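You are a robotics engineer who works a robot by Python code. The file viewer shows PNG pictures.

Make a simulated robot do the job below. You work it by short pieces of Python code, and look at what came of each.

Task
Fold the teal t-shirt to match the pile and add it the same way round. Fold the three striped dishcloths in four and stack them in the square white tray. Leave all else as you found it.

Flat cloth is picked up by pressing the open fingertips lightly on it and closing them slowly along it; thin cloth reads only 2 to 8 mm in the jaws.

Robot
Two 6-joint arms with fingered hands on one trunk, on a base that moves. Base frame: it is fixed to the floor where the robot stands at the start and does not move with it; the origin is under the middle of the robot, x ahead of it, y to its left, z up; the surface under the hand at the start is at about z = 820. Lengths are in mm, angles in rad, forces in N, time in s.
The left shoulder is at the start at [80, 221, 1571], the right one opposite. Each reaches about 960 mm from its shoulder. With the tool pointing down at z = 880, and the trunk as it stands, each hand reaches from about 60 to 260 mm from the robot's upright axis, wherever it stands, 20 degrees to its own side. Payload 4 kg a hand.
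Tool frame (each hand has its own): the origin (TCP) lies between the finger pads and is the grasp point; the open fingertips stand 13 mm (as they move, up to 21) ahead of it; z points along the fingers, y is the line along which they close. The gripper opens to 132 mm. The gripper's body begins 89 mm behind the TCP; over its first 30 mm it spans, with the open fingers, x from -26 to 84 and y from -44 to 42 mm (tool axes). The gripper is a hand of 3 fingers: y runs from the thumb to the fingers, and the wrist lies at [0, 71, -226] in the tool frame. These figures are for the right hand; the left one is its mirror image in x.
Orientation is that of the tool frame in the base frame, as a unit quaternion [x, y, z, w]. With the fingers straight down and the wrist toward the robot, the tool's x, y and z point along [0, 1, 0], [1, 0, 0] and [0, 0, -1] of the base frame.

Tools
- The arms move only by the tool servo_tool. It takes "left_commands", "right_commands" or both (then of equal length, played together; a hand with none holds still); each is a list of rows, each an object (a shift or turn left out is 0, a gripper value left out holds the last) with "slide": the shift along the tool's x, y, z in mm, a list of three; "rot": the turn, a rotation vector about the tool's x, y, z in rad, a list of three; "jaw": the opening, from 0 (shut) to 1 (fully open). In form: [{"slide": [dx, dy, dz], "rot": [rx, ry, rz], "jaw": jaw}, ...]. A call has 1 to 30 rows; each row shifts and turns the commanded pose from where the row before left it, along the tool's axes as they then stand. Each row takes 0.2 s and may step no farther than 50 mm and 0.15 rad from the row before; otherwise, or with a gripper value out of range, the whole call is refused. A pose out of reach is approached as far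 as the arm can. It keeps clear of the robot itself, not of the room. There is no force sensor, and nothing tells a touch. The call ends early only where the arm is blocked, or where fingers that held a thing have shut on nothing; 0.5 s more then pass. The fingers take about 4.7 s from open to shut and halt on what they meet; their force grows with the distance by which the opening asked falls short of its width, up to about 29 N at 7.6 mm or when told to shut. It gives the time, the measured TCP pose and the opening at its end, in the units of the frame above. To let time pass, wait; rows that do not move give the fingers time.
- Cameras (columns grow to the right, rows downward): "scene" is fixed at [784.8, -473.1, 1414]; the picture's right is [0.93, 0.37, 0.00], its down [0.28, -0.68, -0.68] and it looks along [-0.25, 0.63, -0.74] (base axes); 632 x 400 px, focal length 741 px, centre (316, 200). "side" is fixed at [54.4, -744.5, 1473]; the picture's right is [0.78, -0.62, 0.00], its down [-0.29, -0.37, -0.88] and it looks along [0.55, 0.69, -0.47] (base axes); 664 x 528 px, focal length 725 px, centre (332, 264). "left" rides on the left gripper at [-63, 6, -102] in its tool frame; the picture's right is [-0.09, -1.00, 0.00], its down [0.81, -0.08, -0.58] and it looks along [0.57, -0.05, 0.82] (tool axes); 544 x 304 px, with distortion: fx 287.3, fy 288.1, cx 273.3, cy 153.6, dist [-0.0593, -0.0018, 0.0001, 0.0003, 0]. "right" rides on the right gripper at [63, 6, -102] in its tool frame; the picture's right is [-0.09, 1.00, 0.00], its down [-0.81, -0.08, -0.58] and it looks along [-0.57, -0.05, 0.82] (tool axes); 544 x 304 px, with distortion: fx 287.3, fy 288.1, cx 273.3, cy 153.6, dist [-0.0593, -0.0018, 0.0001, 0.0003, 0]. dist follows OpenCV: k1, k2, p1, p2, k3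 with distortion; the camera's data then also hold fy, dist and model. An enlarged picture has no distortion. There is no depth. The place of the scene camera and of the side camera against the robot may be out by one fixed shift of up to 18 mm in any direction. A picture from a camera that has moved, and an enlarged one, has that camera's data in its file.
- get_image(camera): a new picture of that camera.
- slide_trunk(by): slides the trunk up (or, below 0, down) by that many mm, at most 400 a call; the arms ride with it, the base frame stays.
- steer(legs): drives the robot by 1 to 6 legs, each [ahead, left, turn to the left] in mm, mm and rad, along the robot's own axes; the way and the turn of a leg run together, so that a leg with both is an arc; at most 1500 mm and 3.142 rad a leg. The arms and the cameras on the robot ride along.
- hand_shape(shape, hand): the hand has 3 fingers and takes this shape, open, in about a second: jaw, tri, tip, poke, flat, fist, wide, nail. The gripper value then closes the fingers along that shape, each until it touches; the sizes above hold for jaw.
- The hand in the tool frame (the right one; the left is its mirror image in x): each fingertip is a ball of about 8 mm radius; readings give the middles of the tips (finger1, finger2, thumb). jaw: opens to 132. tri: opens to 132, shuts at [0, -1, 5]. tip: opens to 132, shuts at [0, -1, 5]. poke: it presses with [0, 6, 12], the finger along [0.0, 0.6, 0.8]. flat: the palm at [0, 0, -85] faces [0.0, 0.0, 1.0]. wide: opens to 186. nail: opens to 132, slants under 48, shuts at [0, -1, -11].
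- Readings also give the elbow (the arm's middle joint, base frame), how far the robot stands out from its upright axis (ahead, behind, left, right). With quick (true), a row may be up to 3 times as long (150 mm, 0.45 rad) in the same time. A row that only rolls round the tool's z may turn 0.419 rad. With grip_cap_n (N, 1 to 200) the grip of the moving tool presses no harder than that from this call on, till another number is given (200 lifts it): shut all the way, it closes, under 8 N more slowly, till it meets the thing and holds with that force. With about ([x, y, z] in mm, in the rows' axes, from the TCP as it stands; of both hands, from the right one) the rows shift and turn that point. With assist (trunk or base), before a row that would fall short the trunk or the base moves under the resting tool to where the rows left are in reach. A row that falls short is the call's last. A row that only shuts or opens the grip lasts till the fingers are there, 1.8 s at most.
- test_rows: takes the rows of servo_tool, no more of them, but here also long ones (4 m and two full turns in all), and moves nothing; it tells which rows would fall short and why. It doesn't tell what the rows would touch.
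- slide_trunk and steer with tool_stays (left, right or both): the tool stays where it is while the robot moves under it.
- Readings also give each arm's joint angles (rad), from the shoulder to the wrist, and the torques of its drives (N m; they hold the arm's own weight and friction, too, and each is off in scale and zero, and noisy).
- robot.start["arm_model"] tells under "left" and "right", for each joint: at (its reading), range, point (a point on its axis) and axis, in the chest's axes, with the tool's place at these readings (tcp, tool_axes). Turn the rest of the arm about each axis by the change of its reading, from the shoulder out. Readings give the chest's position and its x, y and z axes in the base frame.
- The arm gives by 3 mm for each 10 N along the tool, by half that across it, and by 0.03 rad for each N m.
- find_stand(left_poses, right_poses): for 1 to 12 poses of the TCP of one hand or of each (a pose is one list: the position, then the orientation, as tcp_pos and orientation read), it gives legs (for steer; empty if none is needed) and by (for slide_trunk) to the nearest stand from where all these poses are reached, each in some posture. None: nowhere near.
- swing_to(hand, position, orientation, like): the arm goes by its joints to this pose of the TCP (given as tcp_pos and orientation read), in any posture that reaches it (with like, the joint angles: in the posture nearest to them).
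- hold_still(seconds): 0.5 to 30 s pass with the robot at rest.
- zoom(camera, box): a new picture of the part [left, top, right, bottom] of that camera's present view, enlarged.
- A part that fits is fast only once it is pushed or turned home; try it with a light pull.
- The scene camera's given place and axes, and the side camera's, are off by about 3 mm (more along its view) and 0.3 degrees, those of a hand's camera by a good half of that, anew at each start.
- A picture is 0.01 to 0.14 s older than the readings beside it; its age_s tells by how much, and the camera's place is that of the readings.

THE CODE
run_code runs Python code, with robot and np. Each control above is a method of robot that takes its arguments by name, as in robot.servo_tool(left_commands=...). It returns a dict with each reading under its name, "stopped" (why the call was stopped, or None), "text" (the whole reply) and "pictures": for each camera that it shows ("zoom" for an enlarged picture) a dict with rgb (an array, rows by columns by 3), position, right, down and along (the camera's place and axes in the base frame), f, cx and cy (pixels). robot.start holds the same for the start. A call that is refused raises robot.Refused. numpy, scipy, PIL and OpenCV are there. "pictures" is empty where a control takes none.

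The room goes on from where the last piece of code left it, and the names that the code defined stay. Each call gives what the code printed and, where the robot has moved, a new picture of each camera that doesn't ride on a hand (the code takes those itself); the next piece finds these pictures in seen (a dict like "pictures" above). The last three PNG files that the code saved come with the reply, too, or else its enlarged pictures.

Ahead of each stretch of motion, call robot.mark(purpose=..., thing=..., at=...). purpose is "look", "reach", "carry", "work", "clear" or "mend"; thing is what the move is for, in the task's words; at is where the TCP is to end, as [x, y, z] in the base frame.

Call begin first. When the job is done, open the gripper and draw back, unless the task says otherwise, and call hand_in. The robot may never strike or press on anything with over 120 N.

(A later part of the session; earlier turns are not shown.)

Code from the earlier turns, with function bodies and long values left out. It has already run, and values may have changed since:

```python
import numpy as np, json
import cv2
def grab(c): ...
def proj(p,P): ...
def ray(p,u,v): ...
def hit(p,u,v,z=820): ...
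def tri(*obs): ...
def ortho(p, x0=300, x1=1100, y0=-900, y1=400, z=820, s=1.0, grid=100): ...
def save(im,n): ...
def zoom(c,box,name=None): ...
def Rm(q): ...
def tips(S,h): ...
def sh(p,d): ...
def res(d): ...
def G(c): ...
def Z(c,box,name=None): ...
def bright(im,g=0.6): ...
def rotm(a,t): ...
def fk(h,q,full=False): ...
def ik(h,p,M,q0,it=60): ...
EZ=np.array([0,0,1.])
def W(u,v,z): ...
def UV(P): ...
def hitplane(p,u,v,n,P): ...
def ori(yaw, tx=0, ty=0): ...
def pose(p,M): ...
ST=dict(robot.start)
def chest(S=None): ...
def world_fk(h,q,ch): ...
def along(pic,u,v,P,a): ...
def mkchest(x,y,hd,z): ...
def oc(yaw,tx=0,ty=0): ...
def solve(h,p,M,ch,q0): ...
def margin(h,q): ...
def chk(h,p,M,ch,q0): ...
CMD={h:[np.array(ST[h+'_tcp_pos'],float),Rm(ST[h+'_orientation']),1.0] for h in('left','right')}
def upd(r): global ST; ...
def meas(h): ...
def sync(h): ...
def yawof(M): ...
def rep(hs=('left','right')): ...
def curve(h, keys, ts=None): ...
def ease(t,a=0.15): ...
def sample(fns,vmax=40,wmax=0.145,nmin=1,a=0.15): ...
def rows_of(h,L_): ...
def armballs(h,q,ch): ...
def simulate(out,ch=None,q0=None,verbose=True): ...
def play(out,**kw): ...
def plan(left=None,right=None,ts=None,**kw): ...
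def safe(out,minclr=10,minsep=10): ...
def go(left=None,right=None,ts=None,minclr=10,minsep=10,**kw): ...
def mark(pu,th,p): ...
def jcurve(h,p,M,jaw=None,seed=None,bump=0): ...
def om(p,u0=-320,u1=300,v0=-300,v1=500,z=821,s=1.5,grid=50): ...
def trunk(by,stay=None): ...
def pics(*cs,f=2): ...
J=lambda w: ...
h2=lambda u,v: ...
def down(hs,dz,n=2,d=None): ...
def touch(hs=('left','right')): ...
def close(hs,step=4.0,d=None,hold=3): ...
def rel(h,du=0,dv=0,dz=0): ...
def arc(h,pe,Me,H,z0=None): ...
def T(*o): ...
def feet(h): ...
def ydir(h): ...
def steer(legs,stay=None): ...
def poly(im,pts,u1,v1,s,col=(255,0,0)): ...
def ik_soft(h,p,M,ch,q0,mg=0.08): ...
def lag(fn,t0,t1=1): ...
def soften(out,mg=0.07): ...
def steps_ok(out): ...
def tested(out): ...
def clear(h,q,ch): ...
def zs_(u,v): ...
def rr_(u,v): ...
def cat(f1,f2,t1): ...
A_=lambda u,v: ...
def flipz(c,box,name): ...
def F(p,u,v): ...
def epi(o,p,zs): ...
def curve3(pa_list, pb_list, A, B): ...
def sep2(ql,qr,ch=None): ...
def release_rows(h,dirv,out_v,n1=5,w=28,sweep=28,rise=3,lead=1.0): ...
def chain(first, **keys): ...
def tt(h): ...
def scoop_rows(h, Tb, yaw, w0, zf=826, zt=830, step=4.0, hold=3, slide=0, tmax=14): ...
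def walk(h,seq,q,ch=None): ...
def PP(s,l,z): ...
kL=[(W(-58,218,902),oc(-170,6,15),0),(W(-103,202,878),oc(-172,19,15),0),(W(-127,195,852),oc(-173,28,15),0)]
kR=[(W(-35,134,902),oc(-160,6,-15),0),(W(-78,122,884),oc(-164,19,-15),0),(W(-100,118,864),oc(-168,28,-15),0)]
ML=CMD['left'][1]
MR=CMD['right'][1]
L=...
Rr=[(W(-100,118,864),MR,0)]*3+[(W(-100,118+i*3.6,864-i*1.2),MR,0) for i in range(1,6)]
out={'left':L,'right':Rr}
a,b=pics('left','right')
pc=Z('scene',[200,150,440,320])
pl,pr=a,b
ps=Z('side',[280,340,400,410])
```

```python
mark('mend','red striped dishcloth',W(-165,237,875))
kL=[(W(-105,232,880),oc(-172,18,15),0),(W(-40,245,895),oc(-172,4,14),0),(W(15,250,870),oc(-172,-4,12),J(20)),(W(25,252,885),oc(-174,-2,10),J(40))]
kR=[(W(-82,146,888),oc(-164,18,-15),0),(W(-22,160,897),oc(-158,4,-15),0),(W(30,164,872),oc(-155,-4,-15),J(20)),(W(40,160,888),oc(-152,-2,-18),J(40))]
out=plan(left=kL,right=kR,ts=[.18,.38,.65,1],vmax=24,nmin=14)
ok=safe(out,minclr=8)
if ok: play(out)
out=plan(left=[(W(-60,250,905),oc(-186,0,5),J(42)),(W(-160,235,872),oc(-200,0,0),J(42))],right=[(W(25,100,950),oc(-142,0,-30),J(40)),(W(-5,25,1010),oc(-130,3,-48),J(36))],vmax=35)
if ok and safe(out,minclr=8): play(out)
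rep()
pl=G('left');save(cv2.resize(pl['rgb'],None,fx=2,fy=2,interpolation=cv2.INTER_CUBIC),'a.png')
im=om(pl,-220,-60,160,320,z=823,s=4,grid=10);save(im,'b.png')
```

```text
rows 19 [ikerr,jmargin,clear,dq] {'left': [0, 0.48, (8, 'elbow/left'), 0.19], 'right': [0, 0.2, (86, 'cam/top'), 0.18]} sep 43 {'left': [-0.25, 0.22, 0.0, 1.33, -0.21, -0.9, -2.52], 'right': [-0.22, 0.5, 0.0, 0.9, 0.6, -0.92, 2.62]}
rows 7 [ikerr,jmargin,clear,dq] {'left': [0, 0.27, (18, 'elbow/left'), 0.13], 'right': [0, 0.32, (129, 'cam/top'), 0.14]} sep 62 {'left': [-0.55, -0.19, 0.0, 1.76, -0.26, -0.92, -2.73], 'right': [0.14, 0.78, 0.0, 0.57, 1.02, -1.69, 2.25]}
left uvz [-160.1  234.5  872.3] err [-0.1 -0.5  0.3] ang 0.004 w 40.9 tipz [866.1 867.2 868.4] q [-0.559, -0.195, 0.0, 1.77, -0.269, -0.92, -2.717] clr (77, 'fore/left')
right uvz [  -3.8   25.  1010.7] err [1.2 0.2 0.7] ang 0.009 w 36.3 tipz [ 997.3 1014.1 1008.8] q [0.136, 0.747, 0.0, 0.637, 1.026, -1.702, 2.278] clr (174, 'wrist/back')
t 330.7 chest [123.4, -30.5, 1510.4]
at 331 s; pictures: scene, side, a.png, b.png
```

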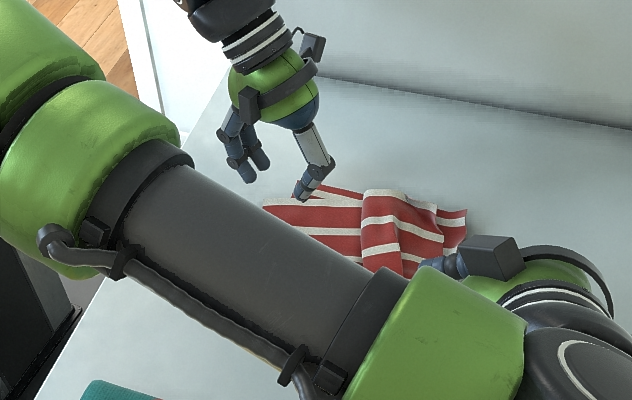

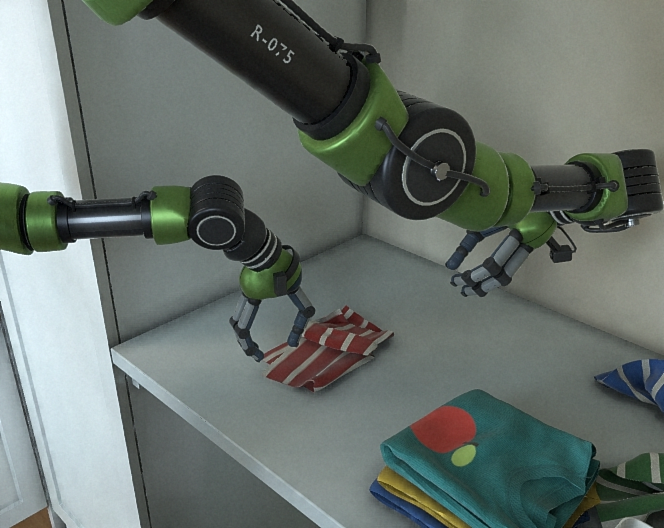

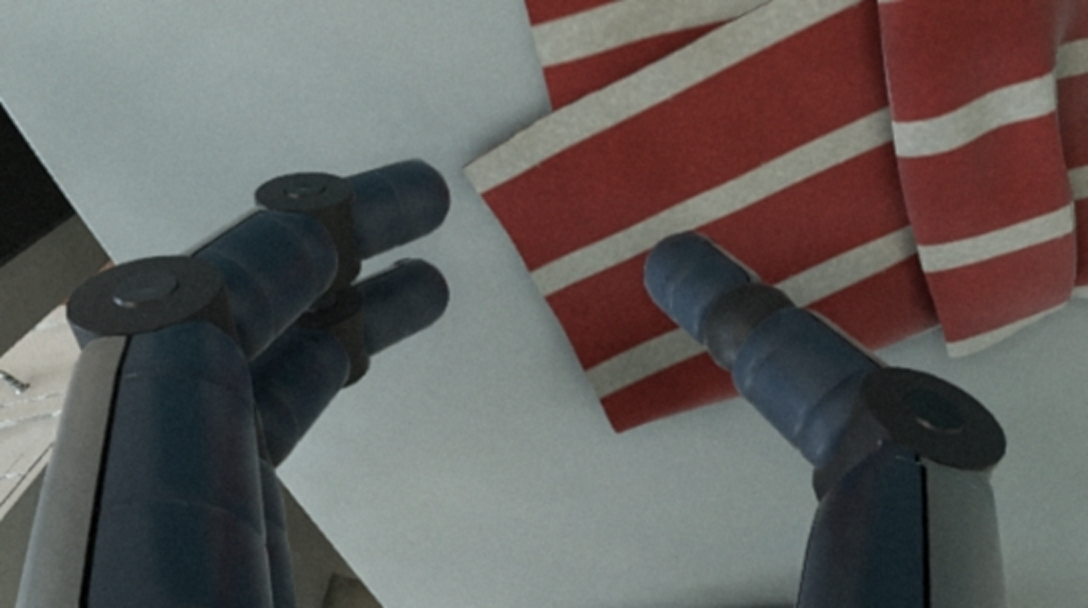

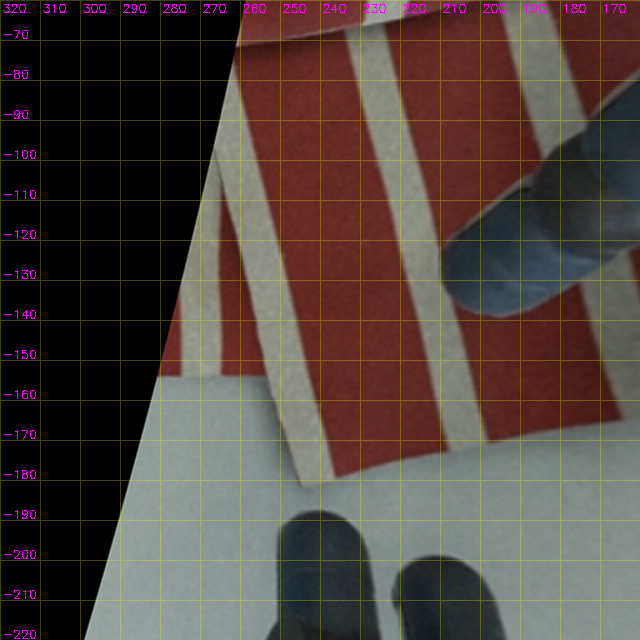

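```python
def scoop(h,Tb,yaw,w0,zf=826.3,zt=827.3,thing='red striped dishcloth',purpose='reach',nclose=None):
    rows=scoop_rows(h,Tb,yaw,w0,zf=zf,zt=zt)
    mark(purpose,thing,rows[0][0])
    out=plan(**{h:[(rows[0][0]+EZ*14,rows[0][1],rows[0][2]),rows[0]]},vmax=16)
    out[h]+=[rows[0]]+(rows[1:] if nclose is None else rows[1:1+nclose])
    if not safe(out,minclr=8): raise RuntimeError('unsafe')
    play(out);return rows
rows=scoop('left',(-141,219.5),-208,35,purpose='mend')
rep(['left']);print(tt('left'))
pl=G('left');save(cv2.resize(pl['rgb'],None,fx=2,fy=2,interpolation=cv2.INTER_CUBIC),'a.png')
pc=Z('scene',[230,150,370,250]);save(cv2.resize(pc['rgb'],None,fx=1.5,fy=1.5,interpolation=cv2.INTER_CUBIC),'b.png')
```

```text
rows 14 [ikerr,jmargin,clear,dq] {'left': [0, 0.11, (74, 'fore/left'), 0.1]} sep 193 {'left': [-0.53, -0.16, 0.0, 1.6, -0.18, -0.7, -2.88]}
left uvz [-150.3  223.5  832.4] err [-0.2 -0.8  2.6] ang 0.003 w 7.0 tipz [829.7 830.2 834.1] q [-0.539, -0.171, 0.0, 1.62, -0.18, -0.71, -2.876] clr (75, 'fore/left')
t 333.6 chest [122.5, -30.6, 1510.5]
[[-12.3, 5.3, 2.4], [12.2, 5.1, 2.0], [-0.3, -2.6, -1.6]]
at 334 s; pictures: scene, side, a.png, b.png
```

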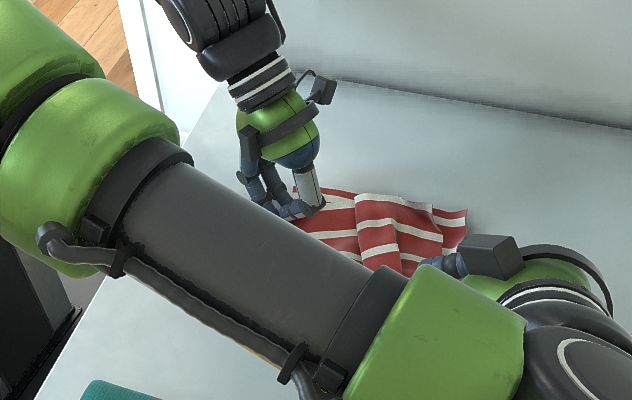

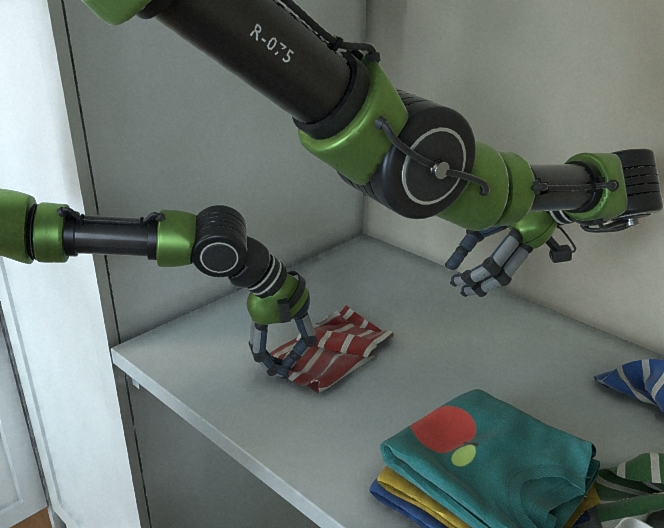

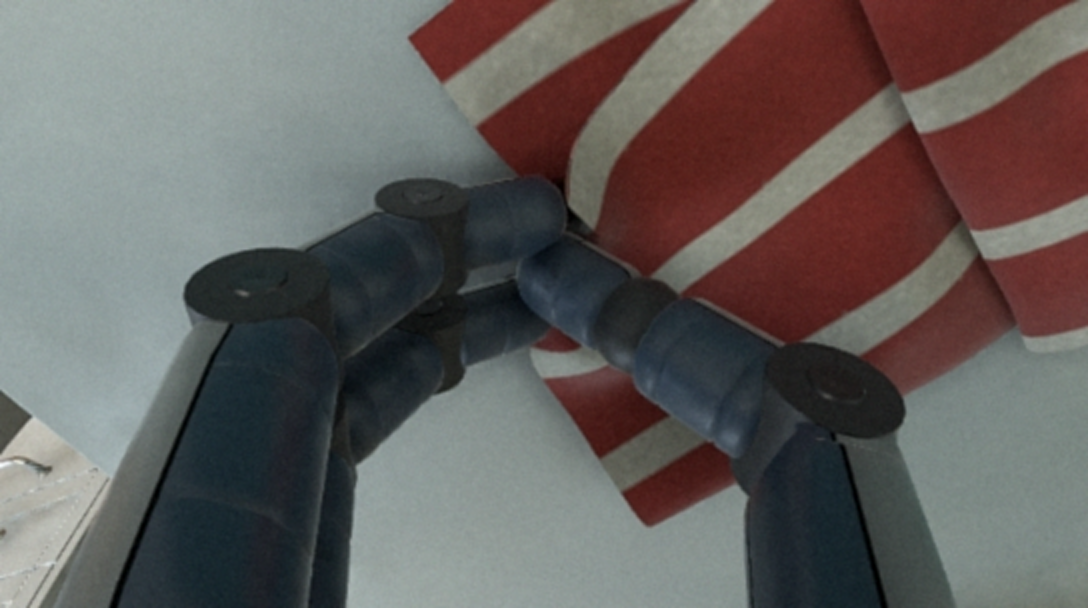

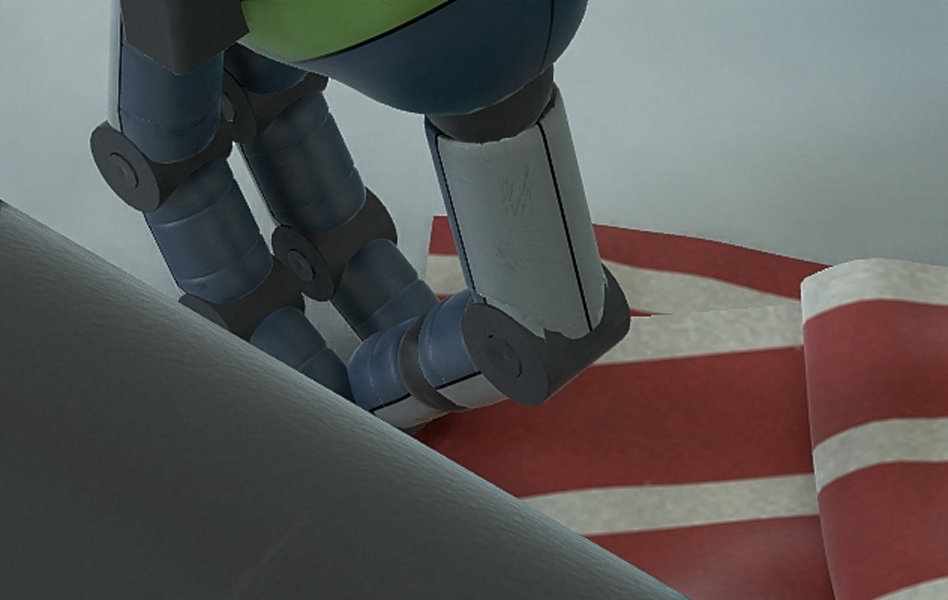

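```python
p=rel('left',4,0,30)
mark('mend','red striped dishcloth',p)
go(left=[(p,oc(-205,0,0),0)],vmax=12)
rep(['left']);print(tt('left'))
pl=G('left');save(cv2.resize(pl['rgb'],None,fx=2,fy=2,interpolation=cv2.INTER_CUBIC),'a.png')
ps=Z('side',[240,320,360,410]);save(ps['rgb'],'b.png')
```

```text
rows 3 [ikerr,jmargin,clear,dq] {'left': [0, 0.13, (74, 'fore/left'), 0.06]} sep 180 {'left': [-0.53, -0.14, 0.0, 1.68, -0.18, -0.86, -2.86]}
left uvz [-145.9  223.4  860.2] err [ 0.2 -0.8  0.4] ang 0.003 w 5.4 tipz [857.  859.  862.5] q [-0.536, -0.148, 0.0, 1.691, -0.185, -0.864, -2.85] clr (75, 'fore/left')
t 334.8 chest [123.4, -30.6, 1510.4]
[[-12.0, 5.1, 3.2], [11.7, 1.9, 1.2], [-0.5, -1.1, -2.3]]
at 335 s; pictures: scene, side, a.png, b.png
```

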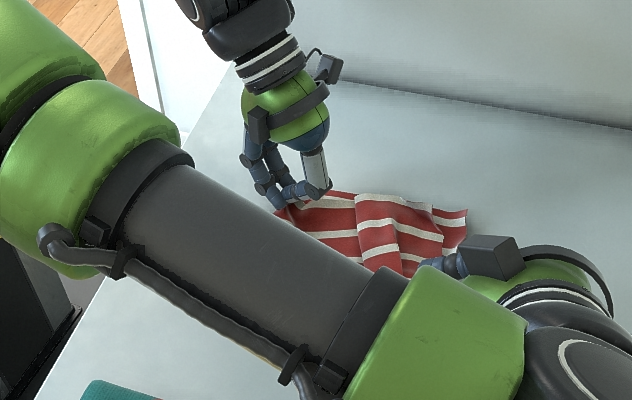

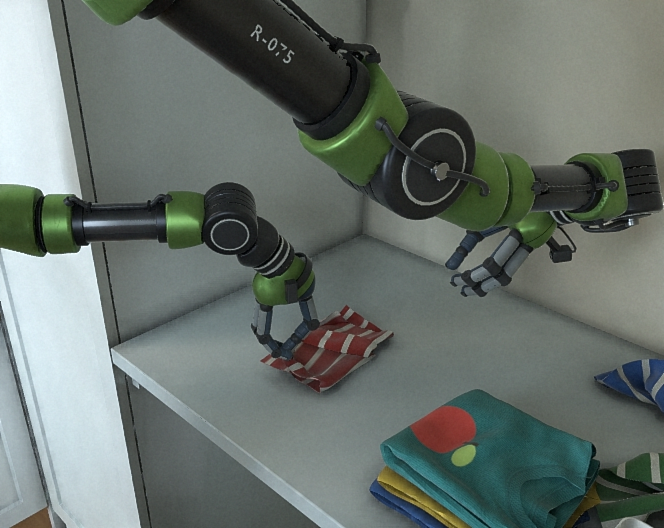

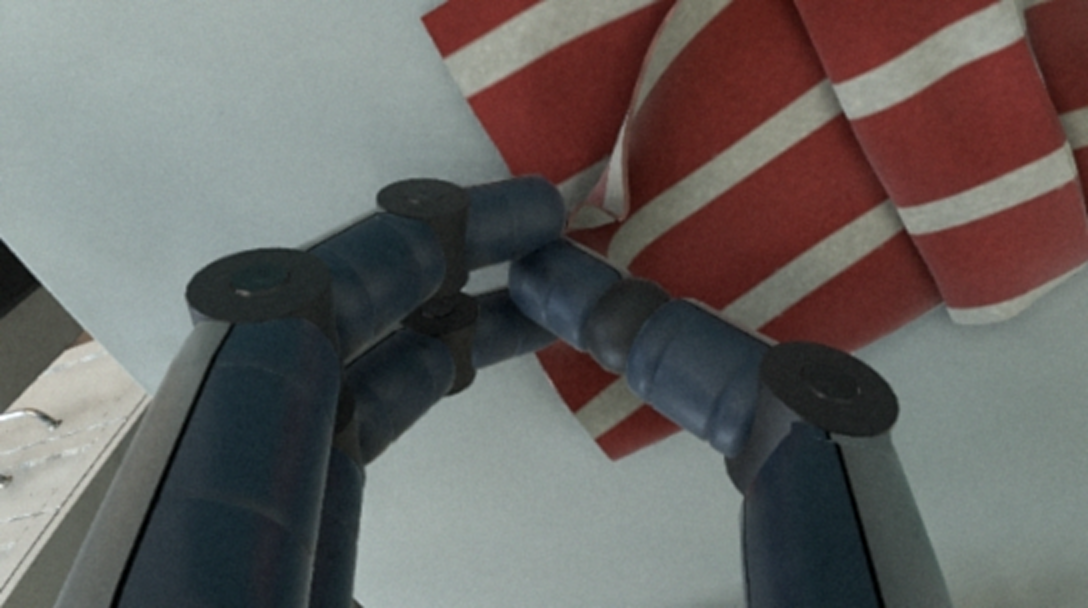

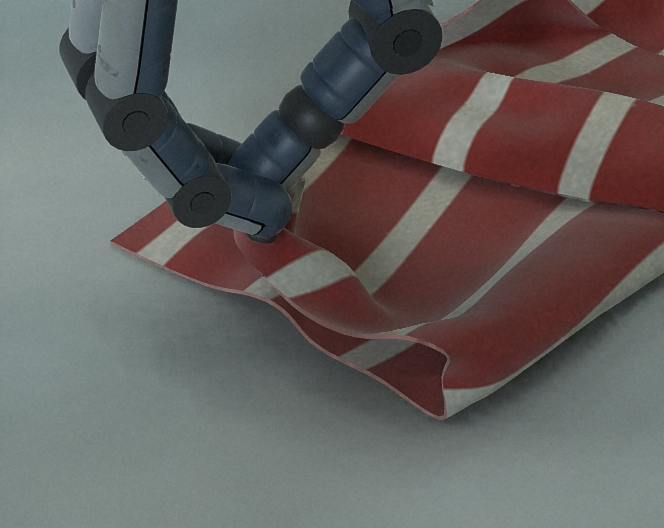

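```python
ps=Z('side',[250,290,410,400]);save(cv2.resize(ps['rgb'],None,fx=2,fy=2,interpolation=cv2.INTER_CUBIC),'a.png')
pc=Z('scene',[260,160,490,300]);save(cv2.resize(pc['rgb'],None,fx=2,fy=2,interpolation=cv2.INTER_CUBIC),'b.png')
```

```text
at 335 s; pictures: a.png, b.png
```

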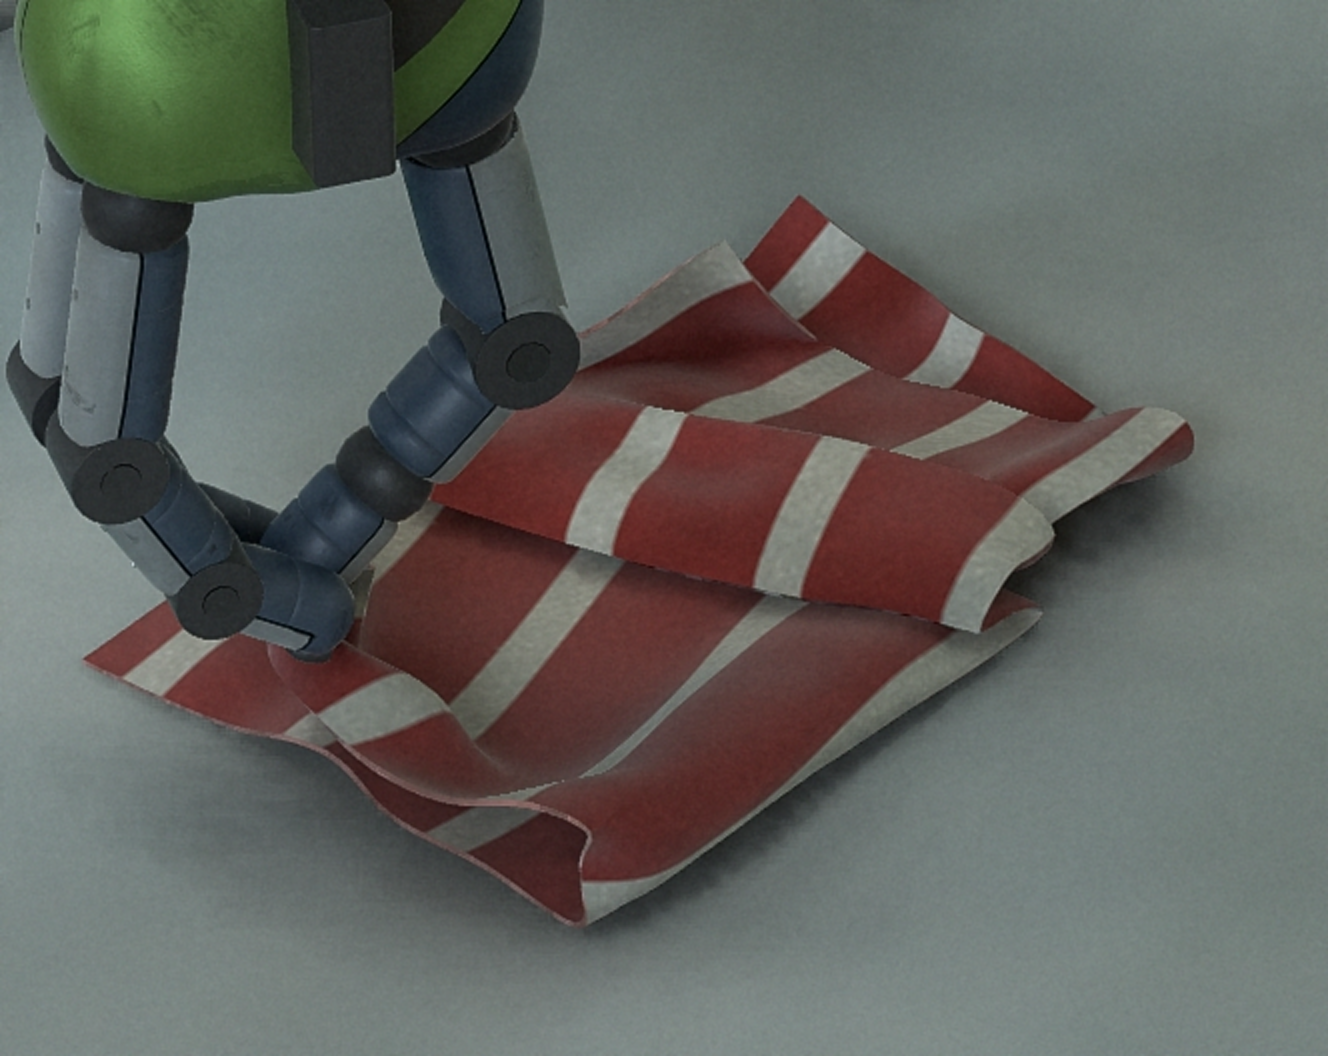

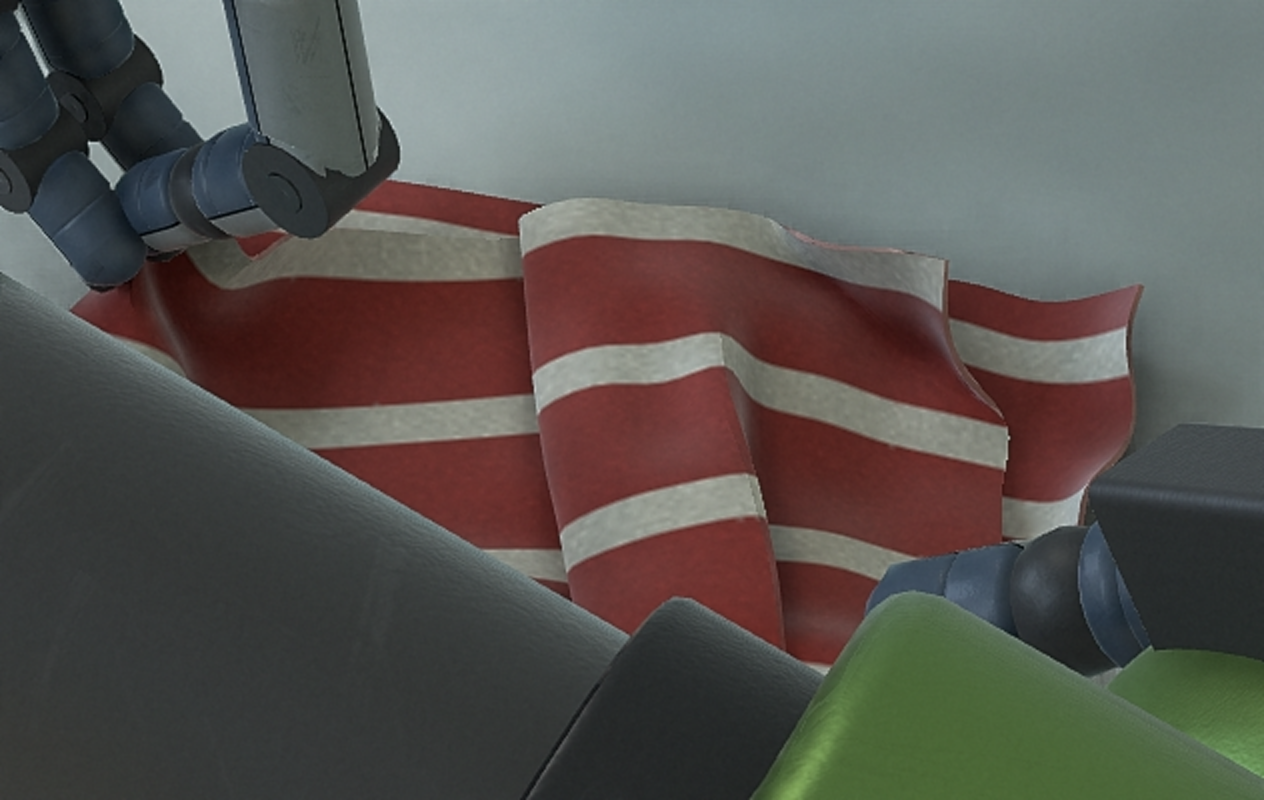

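```python
for n,a_,b_ in[('B',(800,196),(1142,286)),('B s1',(830,222),(1129,327)),('B s1b',(866,249),(1129,376)),('B s2',(950,312),(1088,488)),('C',(722,241),(946,261)),('C w',(755,280),(943,312)),('C s2',(835,348),(1007,428)),('C s2b',(870,367),(1005,468)),('Z top',(650,406),(720,333)),('Z top2',(825,436),(752,474))]:
    print(n,T((ps,*h2(*a_)),(pc,*h2(*b_))))
print('C1',UV(hit(ps,*h2(84,660),822)))
ql=np.array(ST['left_joint angles'],float)
walk('left',[(W(-10,250,845),oc(y,t,l)) for y,t,l in((-135,0,0),(-135,0,-10),(-150,0,0),(-135,10,0))],ql);
```

```text
B (array([ 37.7, 274.2, 836.9]), [1.0, 1.0])
B s1 (array([ 36.7, 264.7, 835.2]), [1.0, 1.0])
B s1b (array([ 38.4, 255.8, 831.5]), [1.2, 1.2])
B s2 (array([ 34.5, 228.6, 829.7]), [1.7, 1.7])
C (array([6.000e-01, 2.606e+02, 8.481e+02]), [1.0, 1.0])
C w (array([  1.9, 252.8, 842. ]), [0.8, 0.8])
C s2 (array([ 17.8, 245.2, 821.8]), [1.1, 1.1])
C s2b (array([ 18.8, 236.4, 820.6]), [1.2, 1.2])
Z top (array([-38.6, 242.2, 835.6]), [0.8, 0.8])
Z top2 (array([-26. , 207.1, 838.8]), [0.9, 0.9])
C1 [-158.8  272.5  822. ]
   l [-10. 250. 845.] [-0.43  0.31  0.    1.1  -0.71 -1.29 -1.64] 0 0.71 (28, 'elbow/left')
   l [-10. 250. 845.] [-0.45  0.45  0.    0.87 -0.73 -1.37 -1.68] 0 0.63 (51, 'upper/left')
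   l [-10. 250. 845.] [-0.42  0.25  0.    1.18 -0.67 -1.14 -1.88] 0 0.87 (24, 'elbow/left')
   l [-10. 250. 845.] [-0.51  0.3   0.    1.06 -0.9  -1.32 -1.51] 0 0.69 (39, 'elbow/left')
at 335 s; pictures: none, as the robot has not moved
```

```python
rows=scoop_rows('left',(11,272),-132,32,zf=832,zt=834,slide=26)
p,M,j=rows[0]
mark('mend','red striped dishcloth',p)
out=plan(left=[(W(-80,240,890),oc(-170,0,0),J(32)),(p+EZ*38,M,j),(p+EZ*16,M,j),(p,M,j)],vmax=28,ts=[.35,.7,.86,1])
if safe(out,minclr=8): play(out)
rep(['left']);print(feet('left'))
pl=G('left');save(cv2.resize(pl['rgb'],None,fx=2,fy=2,interpolation=cv2.INTER_CUBIC),'a.png')
ps=Z('side',[300,280,390,360]);save(ps['rgb'],'b.png')
```

```text
rows 16 [ikerr,jmargin,clear,dq] {'left': [0, 0.18, (27, 'elbow/left'), 0.13]} sep 105 {'left': [-0.44, 0.33, 0.0, 1.03, -0.76, -1.3, -1.55]}
left uvz [ -5.8 252.5 837.8] err [ 0.2 -0.8  0.3] ang 0.002 w 32.0 tipz [831.9 830.5 834.7] q [-0.445, 0.314, 0.0, 1.061, -0.759, -1.311, -1.557] clr (30, 'elbow/left')
t 338.4 chest [124.2, -30.9, 1510.4]
[[-30.9, 242.8, 831.9], [-13.0, 227.3, 830.5], [11.0, 271.8, 834.7]]
at 338 s; pictures: scene, side, a.png, b.png
```

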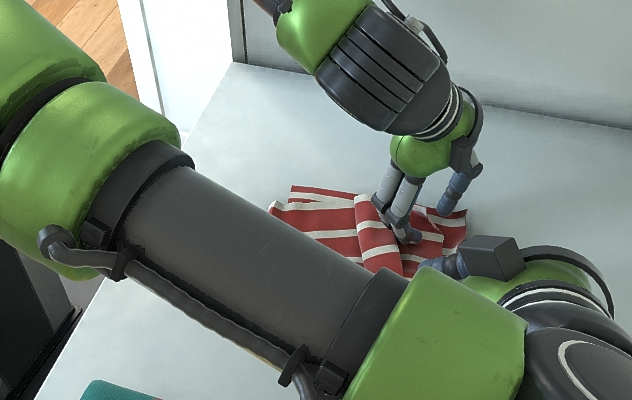

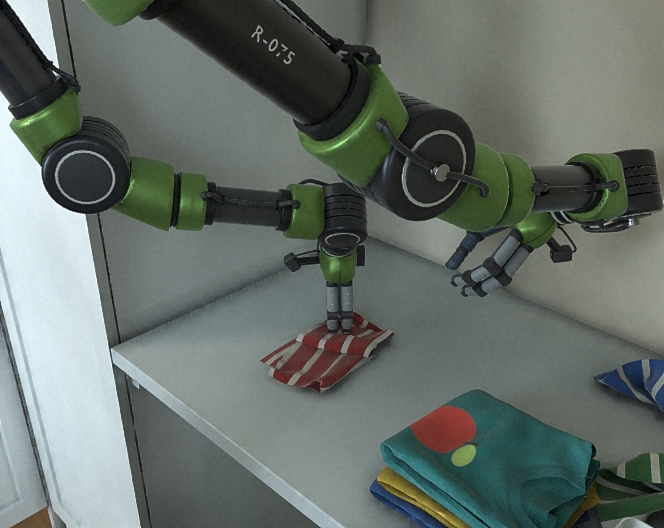

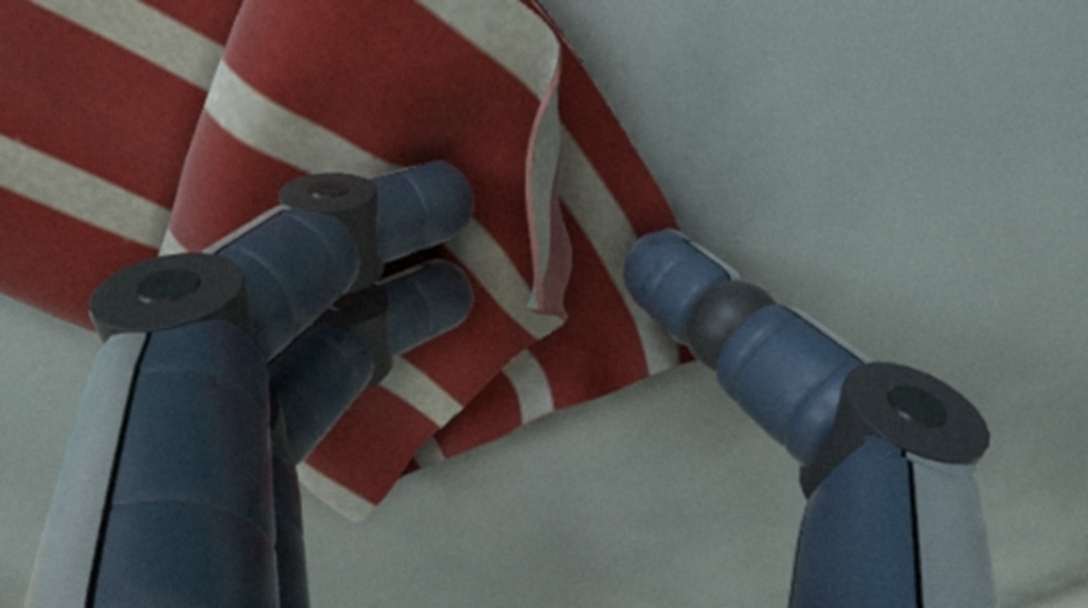

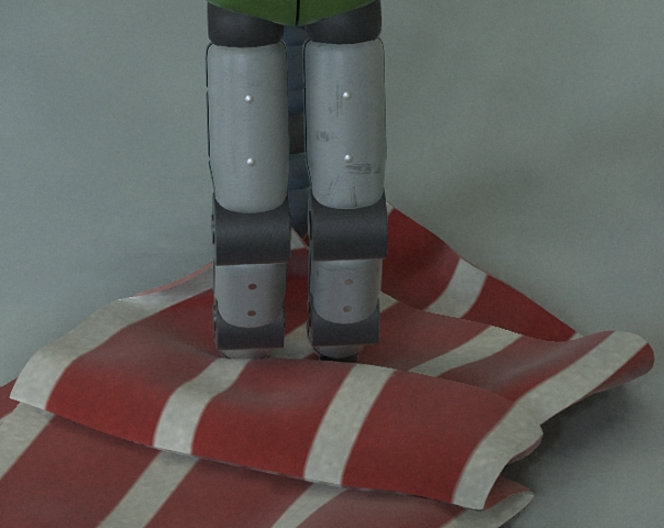

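```python
close(['left'],step=5,d={'left':ydir('left')*6+EZ*0.5})
print(tt('left'),ST['left_width'])
pL=W(-60,185,1180)
mark('mend','red striped dishcloth',pL)
out=plan(left=[(W(-15,245,900),oc(-136,0,0),0),(W(-45,215,1040),oc(-152,6,3),0),(pL,oc(-168,14,8),0)],vmax=36)
if safe(out): play(out)
upd(robot.hold_still(seconds=1.0))
rep(['left']);print(tt('left'))
a,b=pics('left','right')
```

```text
[[-12.0, 6.3, 1.6], [12.1, 3.8, 1.8], [-0.1, -2.4, -2.1]] 10.3
rows 12 [ikerr,jmargin,clear,dq] {'left': [0, 0.39, (28, 'elbow/left'), 0.14]} sep 107 {'left': [-0.63, 0.23, 0.0, 2.16, -0.64, -1.62, -2.45]}
left uvz [ -59.6  184.4 1179.9] err [ 0.5 -0.5 -0.1] ang 0.002 w 5.3 tipz [1174.2 1177.9 1181.2] q [-0.632, 0.23, 0.0, 2.169, -0.649, -1.627, -2.45] clr (51, 'elbow/left')
t 344.8 chest [124.0, -31.1, 1510.4]
[[-12.4, 5.6, 2.8], [12.3, 3.5, 2.9], [0.3, -1.6, -0.9]]
at 345 s; pictures: scene, side, a.png, b.png
```

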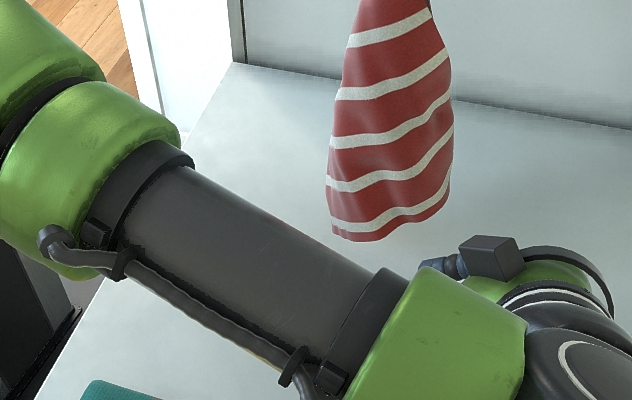

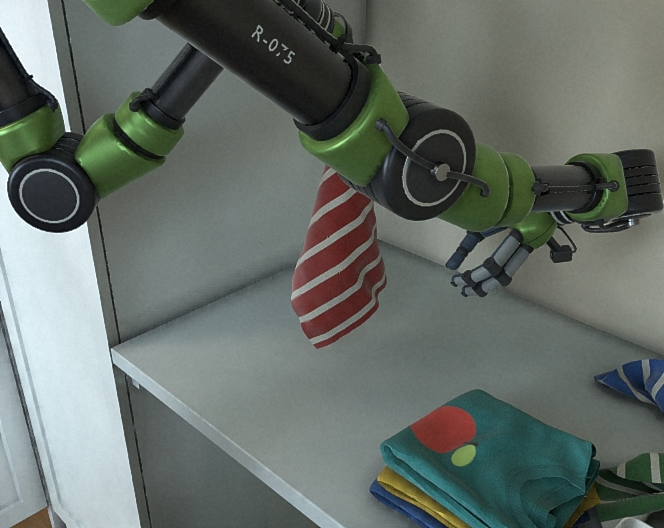

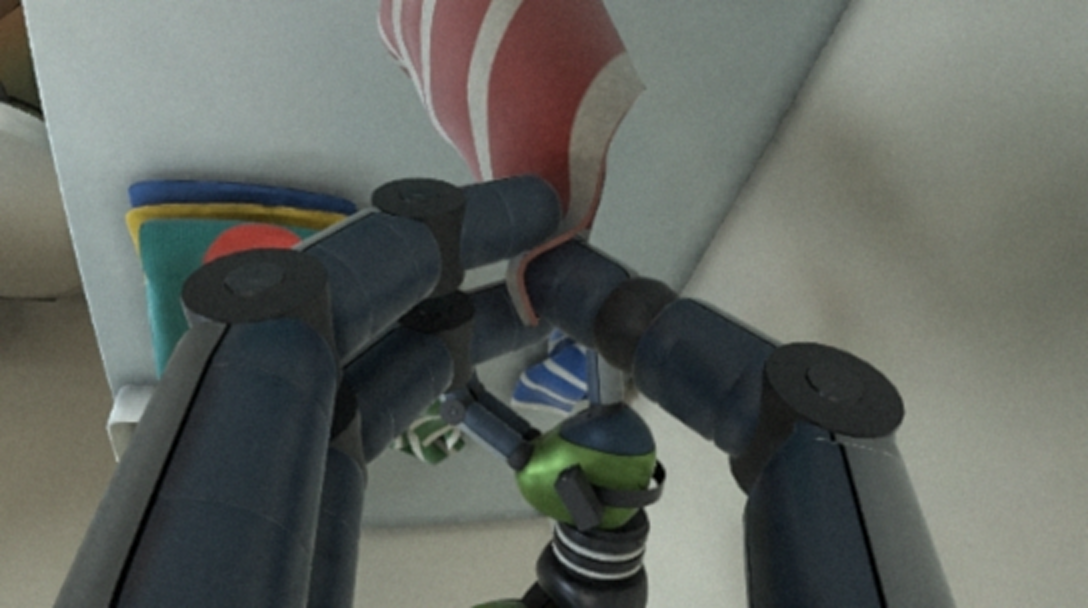

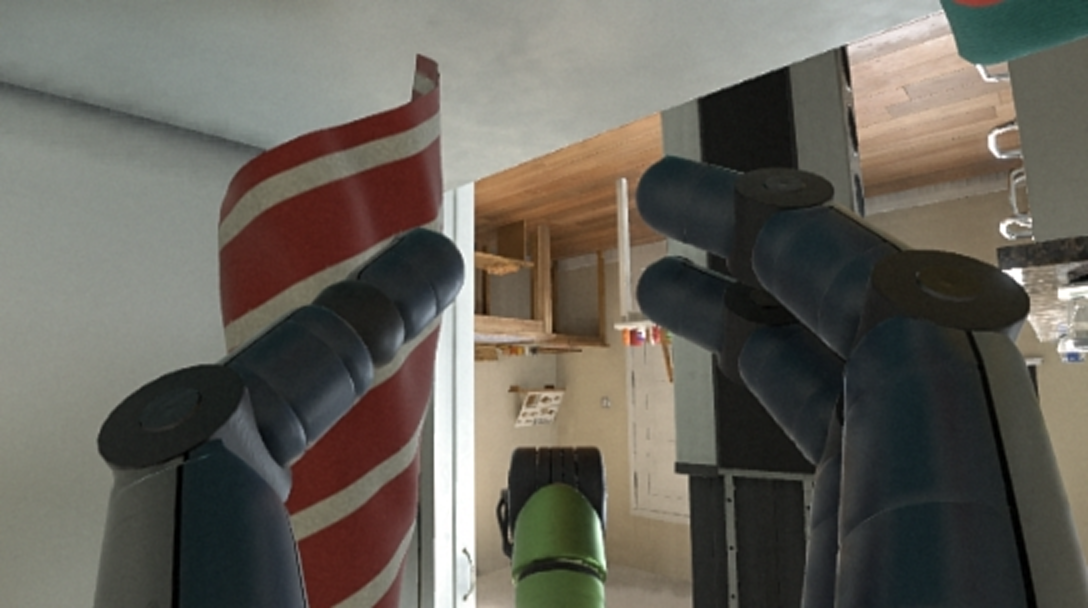

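```python
pL=W(-120,150,1180);pR=W(40,90,1010)
mark('reach','red striped dishcloth',pR)
out=plan(left=[(pL,oc(-180,16,8),0)],right=[(W(30,50,1010),oc(-128,3,-47),J(38)),(pR,oc(-125,3,-45),J(38))],vmax=14)
if safe(out): play(out)
upd(robot.hold_still(seconds=0.8))
rep()
a,b=pics('left','right')
```

```text
rows 8 [ikerr,jmargin,clear,dq] {'left': [0, 0.3, (52, 'elbow/left'), 0.02], 'right': [21, 0.02, (131, 'wrist/back'), 0.29]} sep 85 {'left': [-0.77, 0.15, 0.0, 2.27, -0.61, -1.58, -2.5], 'right': [0.0, 1.01, 0.0, 0.14, 1.0, -1.51, 2.08]}
left uvz [ -59.6  184.4 1179.9] err [ 0.5 -0.5 -0.1] ang 0.002 w 5.3 tipz [1174.2 1177.9 1181.2] q [-0.632, 0.23, 0.0, 2.169, -0.649, -1.627, -2.45] clr (51, 'elbow/left')
right uvz [  -3.6   24.7 1010.4] err [ 1.4 -0.1  0.4] ang 0.007 w 36.3 tipz [ 997.1 1013.9 1008.4] q [0.136, 0.745, 0.0, 0.642, 1.025, -1.703, 2.279] clr (174, 'wrist/back')
t 346.3 chest [124.0, -31.1, 1510.4]
at 347 s; pictures: scene, side, a.png, b.png
```

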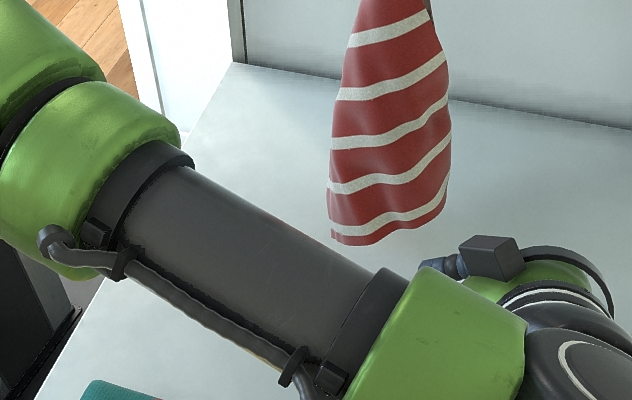

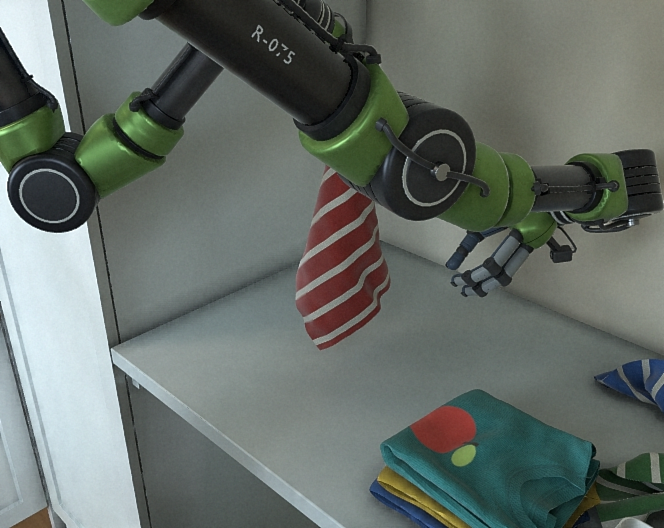

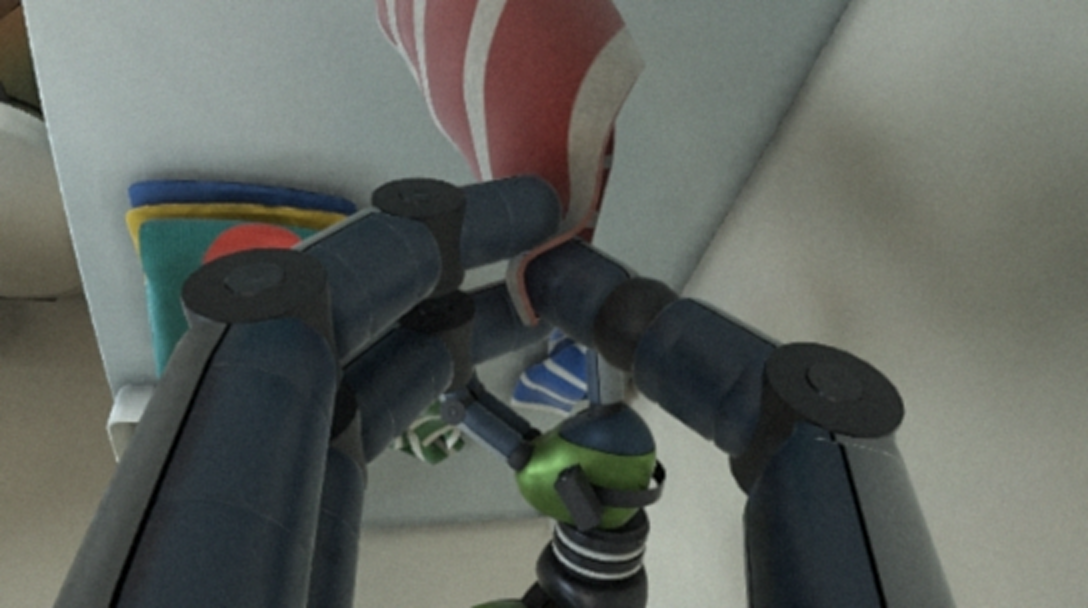

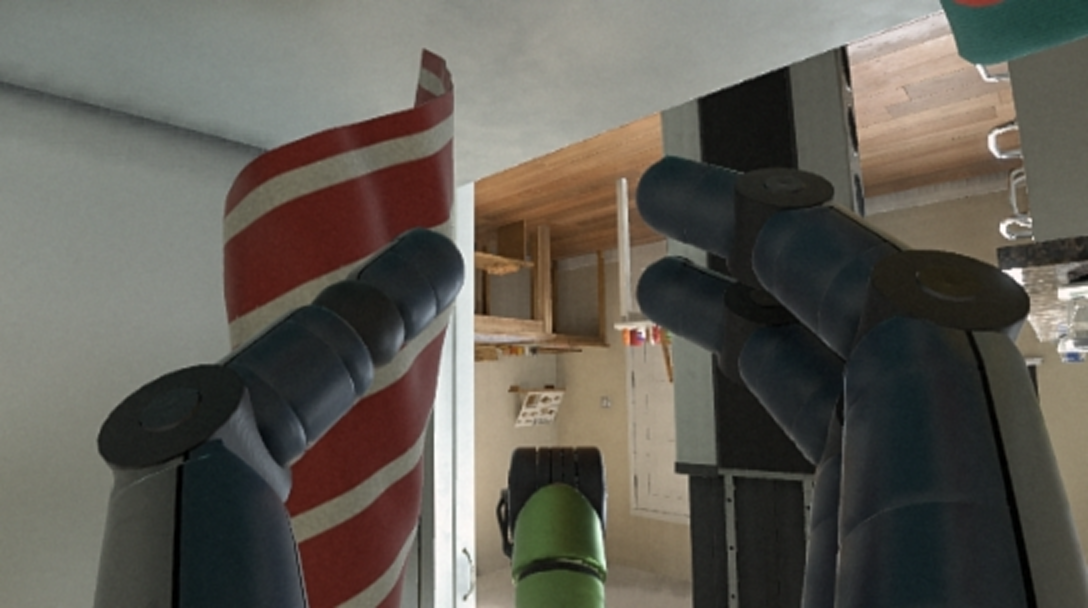

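```python
pL=W(-135,140,1180);pR=W(-5,55,1015)
mark('reach','red striped dishcloth',pR)
out=plan(left=[(pL,oc(-200,16,6),0)],right=[(pR,oc(-125,3,-45),J(38))],vmax=12)
if safe(out): play(out)
upd(robot.hold_still(seconds=0.8))
rep()
a,b=pics('left','right')
```

```text
rows 9 [ikerr,jmargin,clear,dq] {'left': [0, 0.24, (51, 'elbow/left'), 0.04], 'right': [0, 0.3, (165, 'wrist/back'), 0.06]} sep 109 {'left': [-0.72, 0.11, 0.0, 2.33, -0.33, -1.49, -2.77], 'right': [0.07, 0.74, 0.0, 0.68, 1.0, -1.71, 2.27]}
left uvz [-134.4  140.3 1180.1] err [0.6 0.4 0.1] ang 0.009 w 5.0 tipz [1174.5 1177.7 1181.4] q [-0.719, 0.099, 0.0, 2.337, -0.323, -1.494, -2.763] clr (62, 'elbow/left')
right uvz [  -4.    54.8 1015.6] err [ 1.1 -0.1  0.6] ang 0.003 w 37.9 tipz [1002.  1019.1 1014.6] q [0.066, 0.723, 0.0, 0.723, 1.002, -1.723, 2.29] clr (167, 'wrist/back')
t 350.6 chest [123.7, -30.8, 1510.4]
at 351 s; pictures: scene, side, a.png, b.png
```

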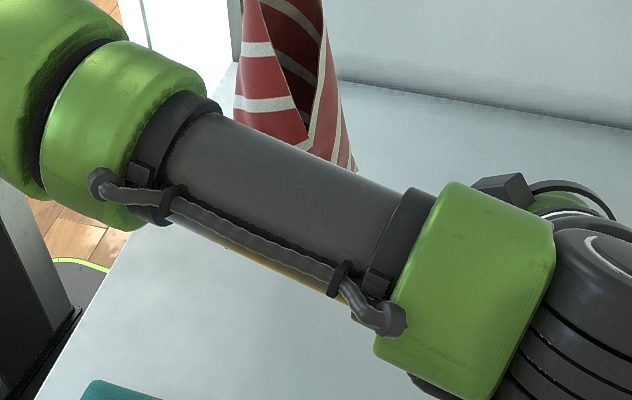

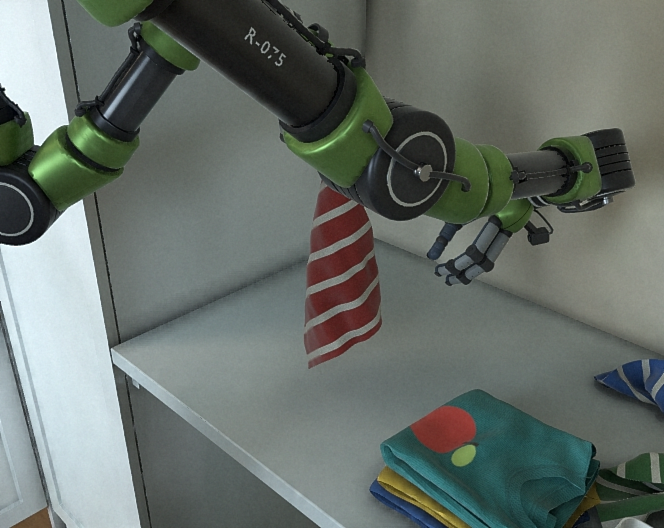

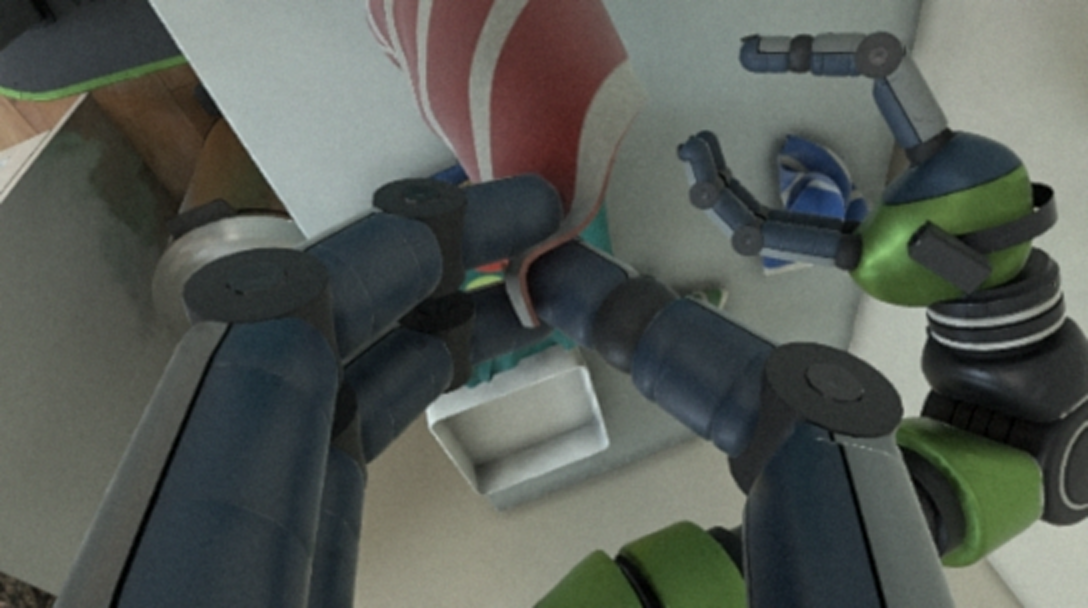

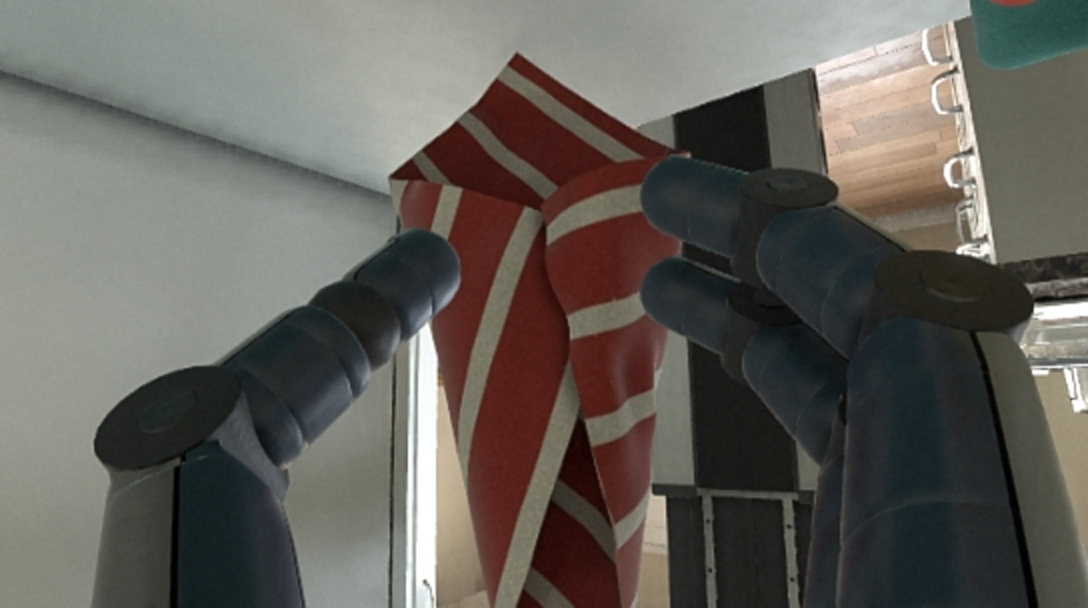

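```python
pc=Z('scene',[200,0,400,180]);save(cv2.resize(pc['rgb'],None,fx=2,fy=2,interpolation=cv2.INTER_CUBIC),'a.png')
pr=flipz('right',[180,60,370,304],'b.png')
```

```text
at 355 s; pictures: a.png, b.png
```

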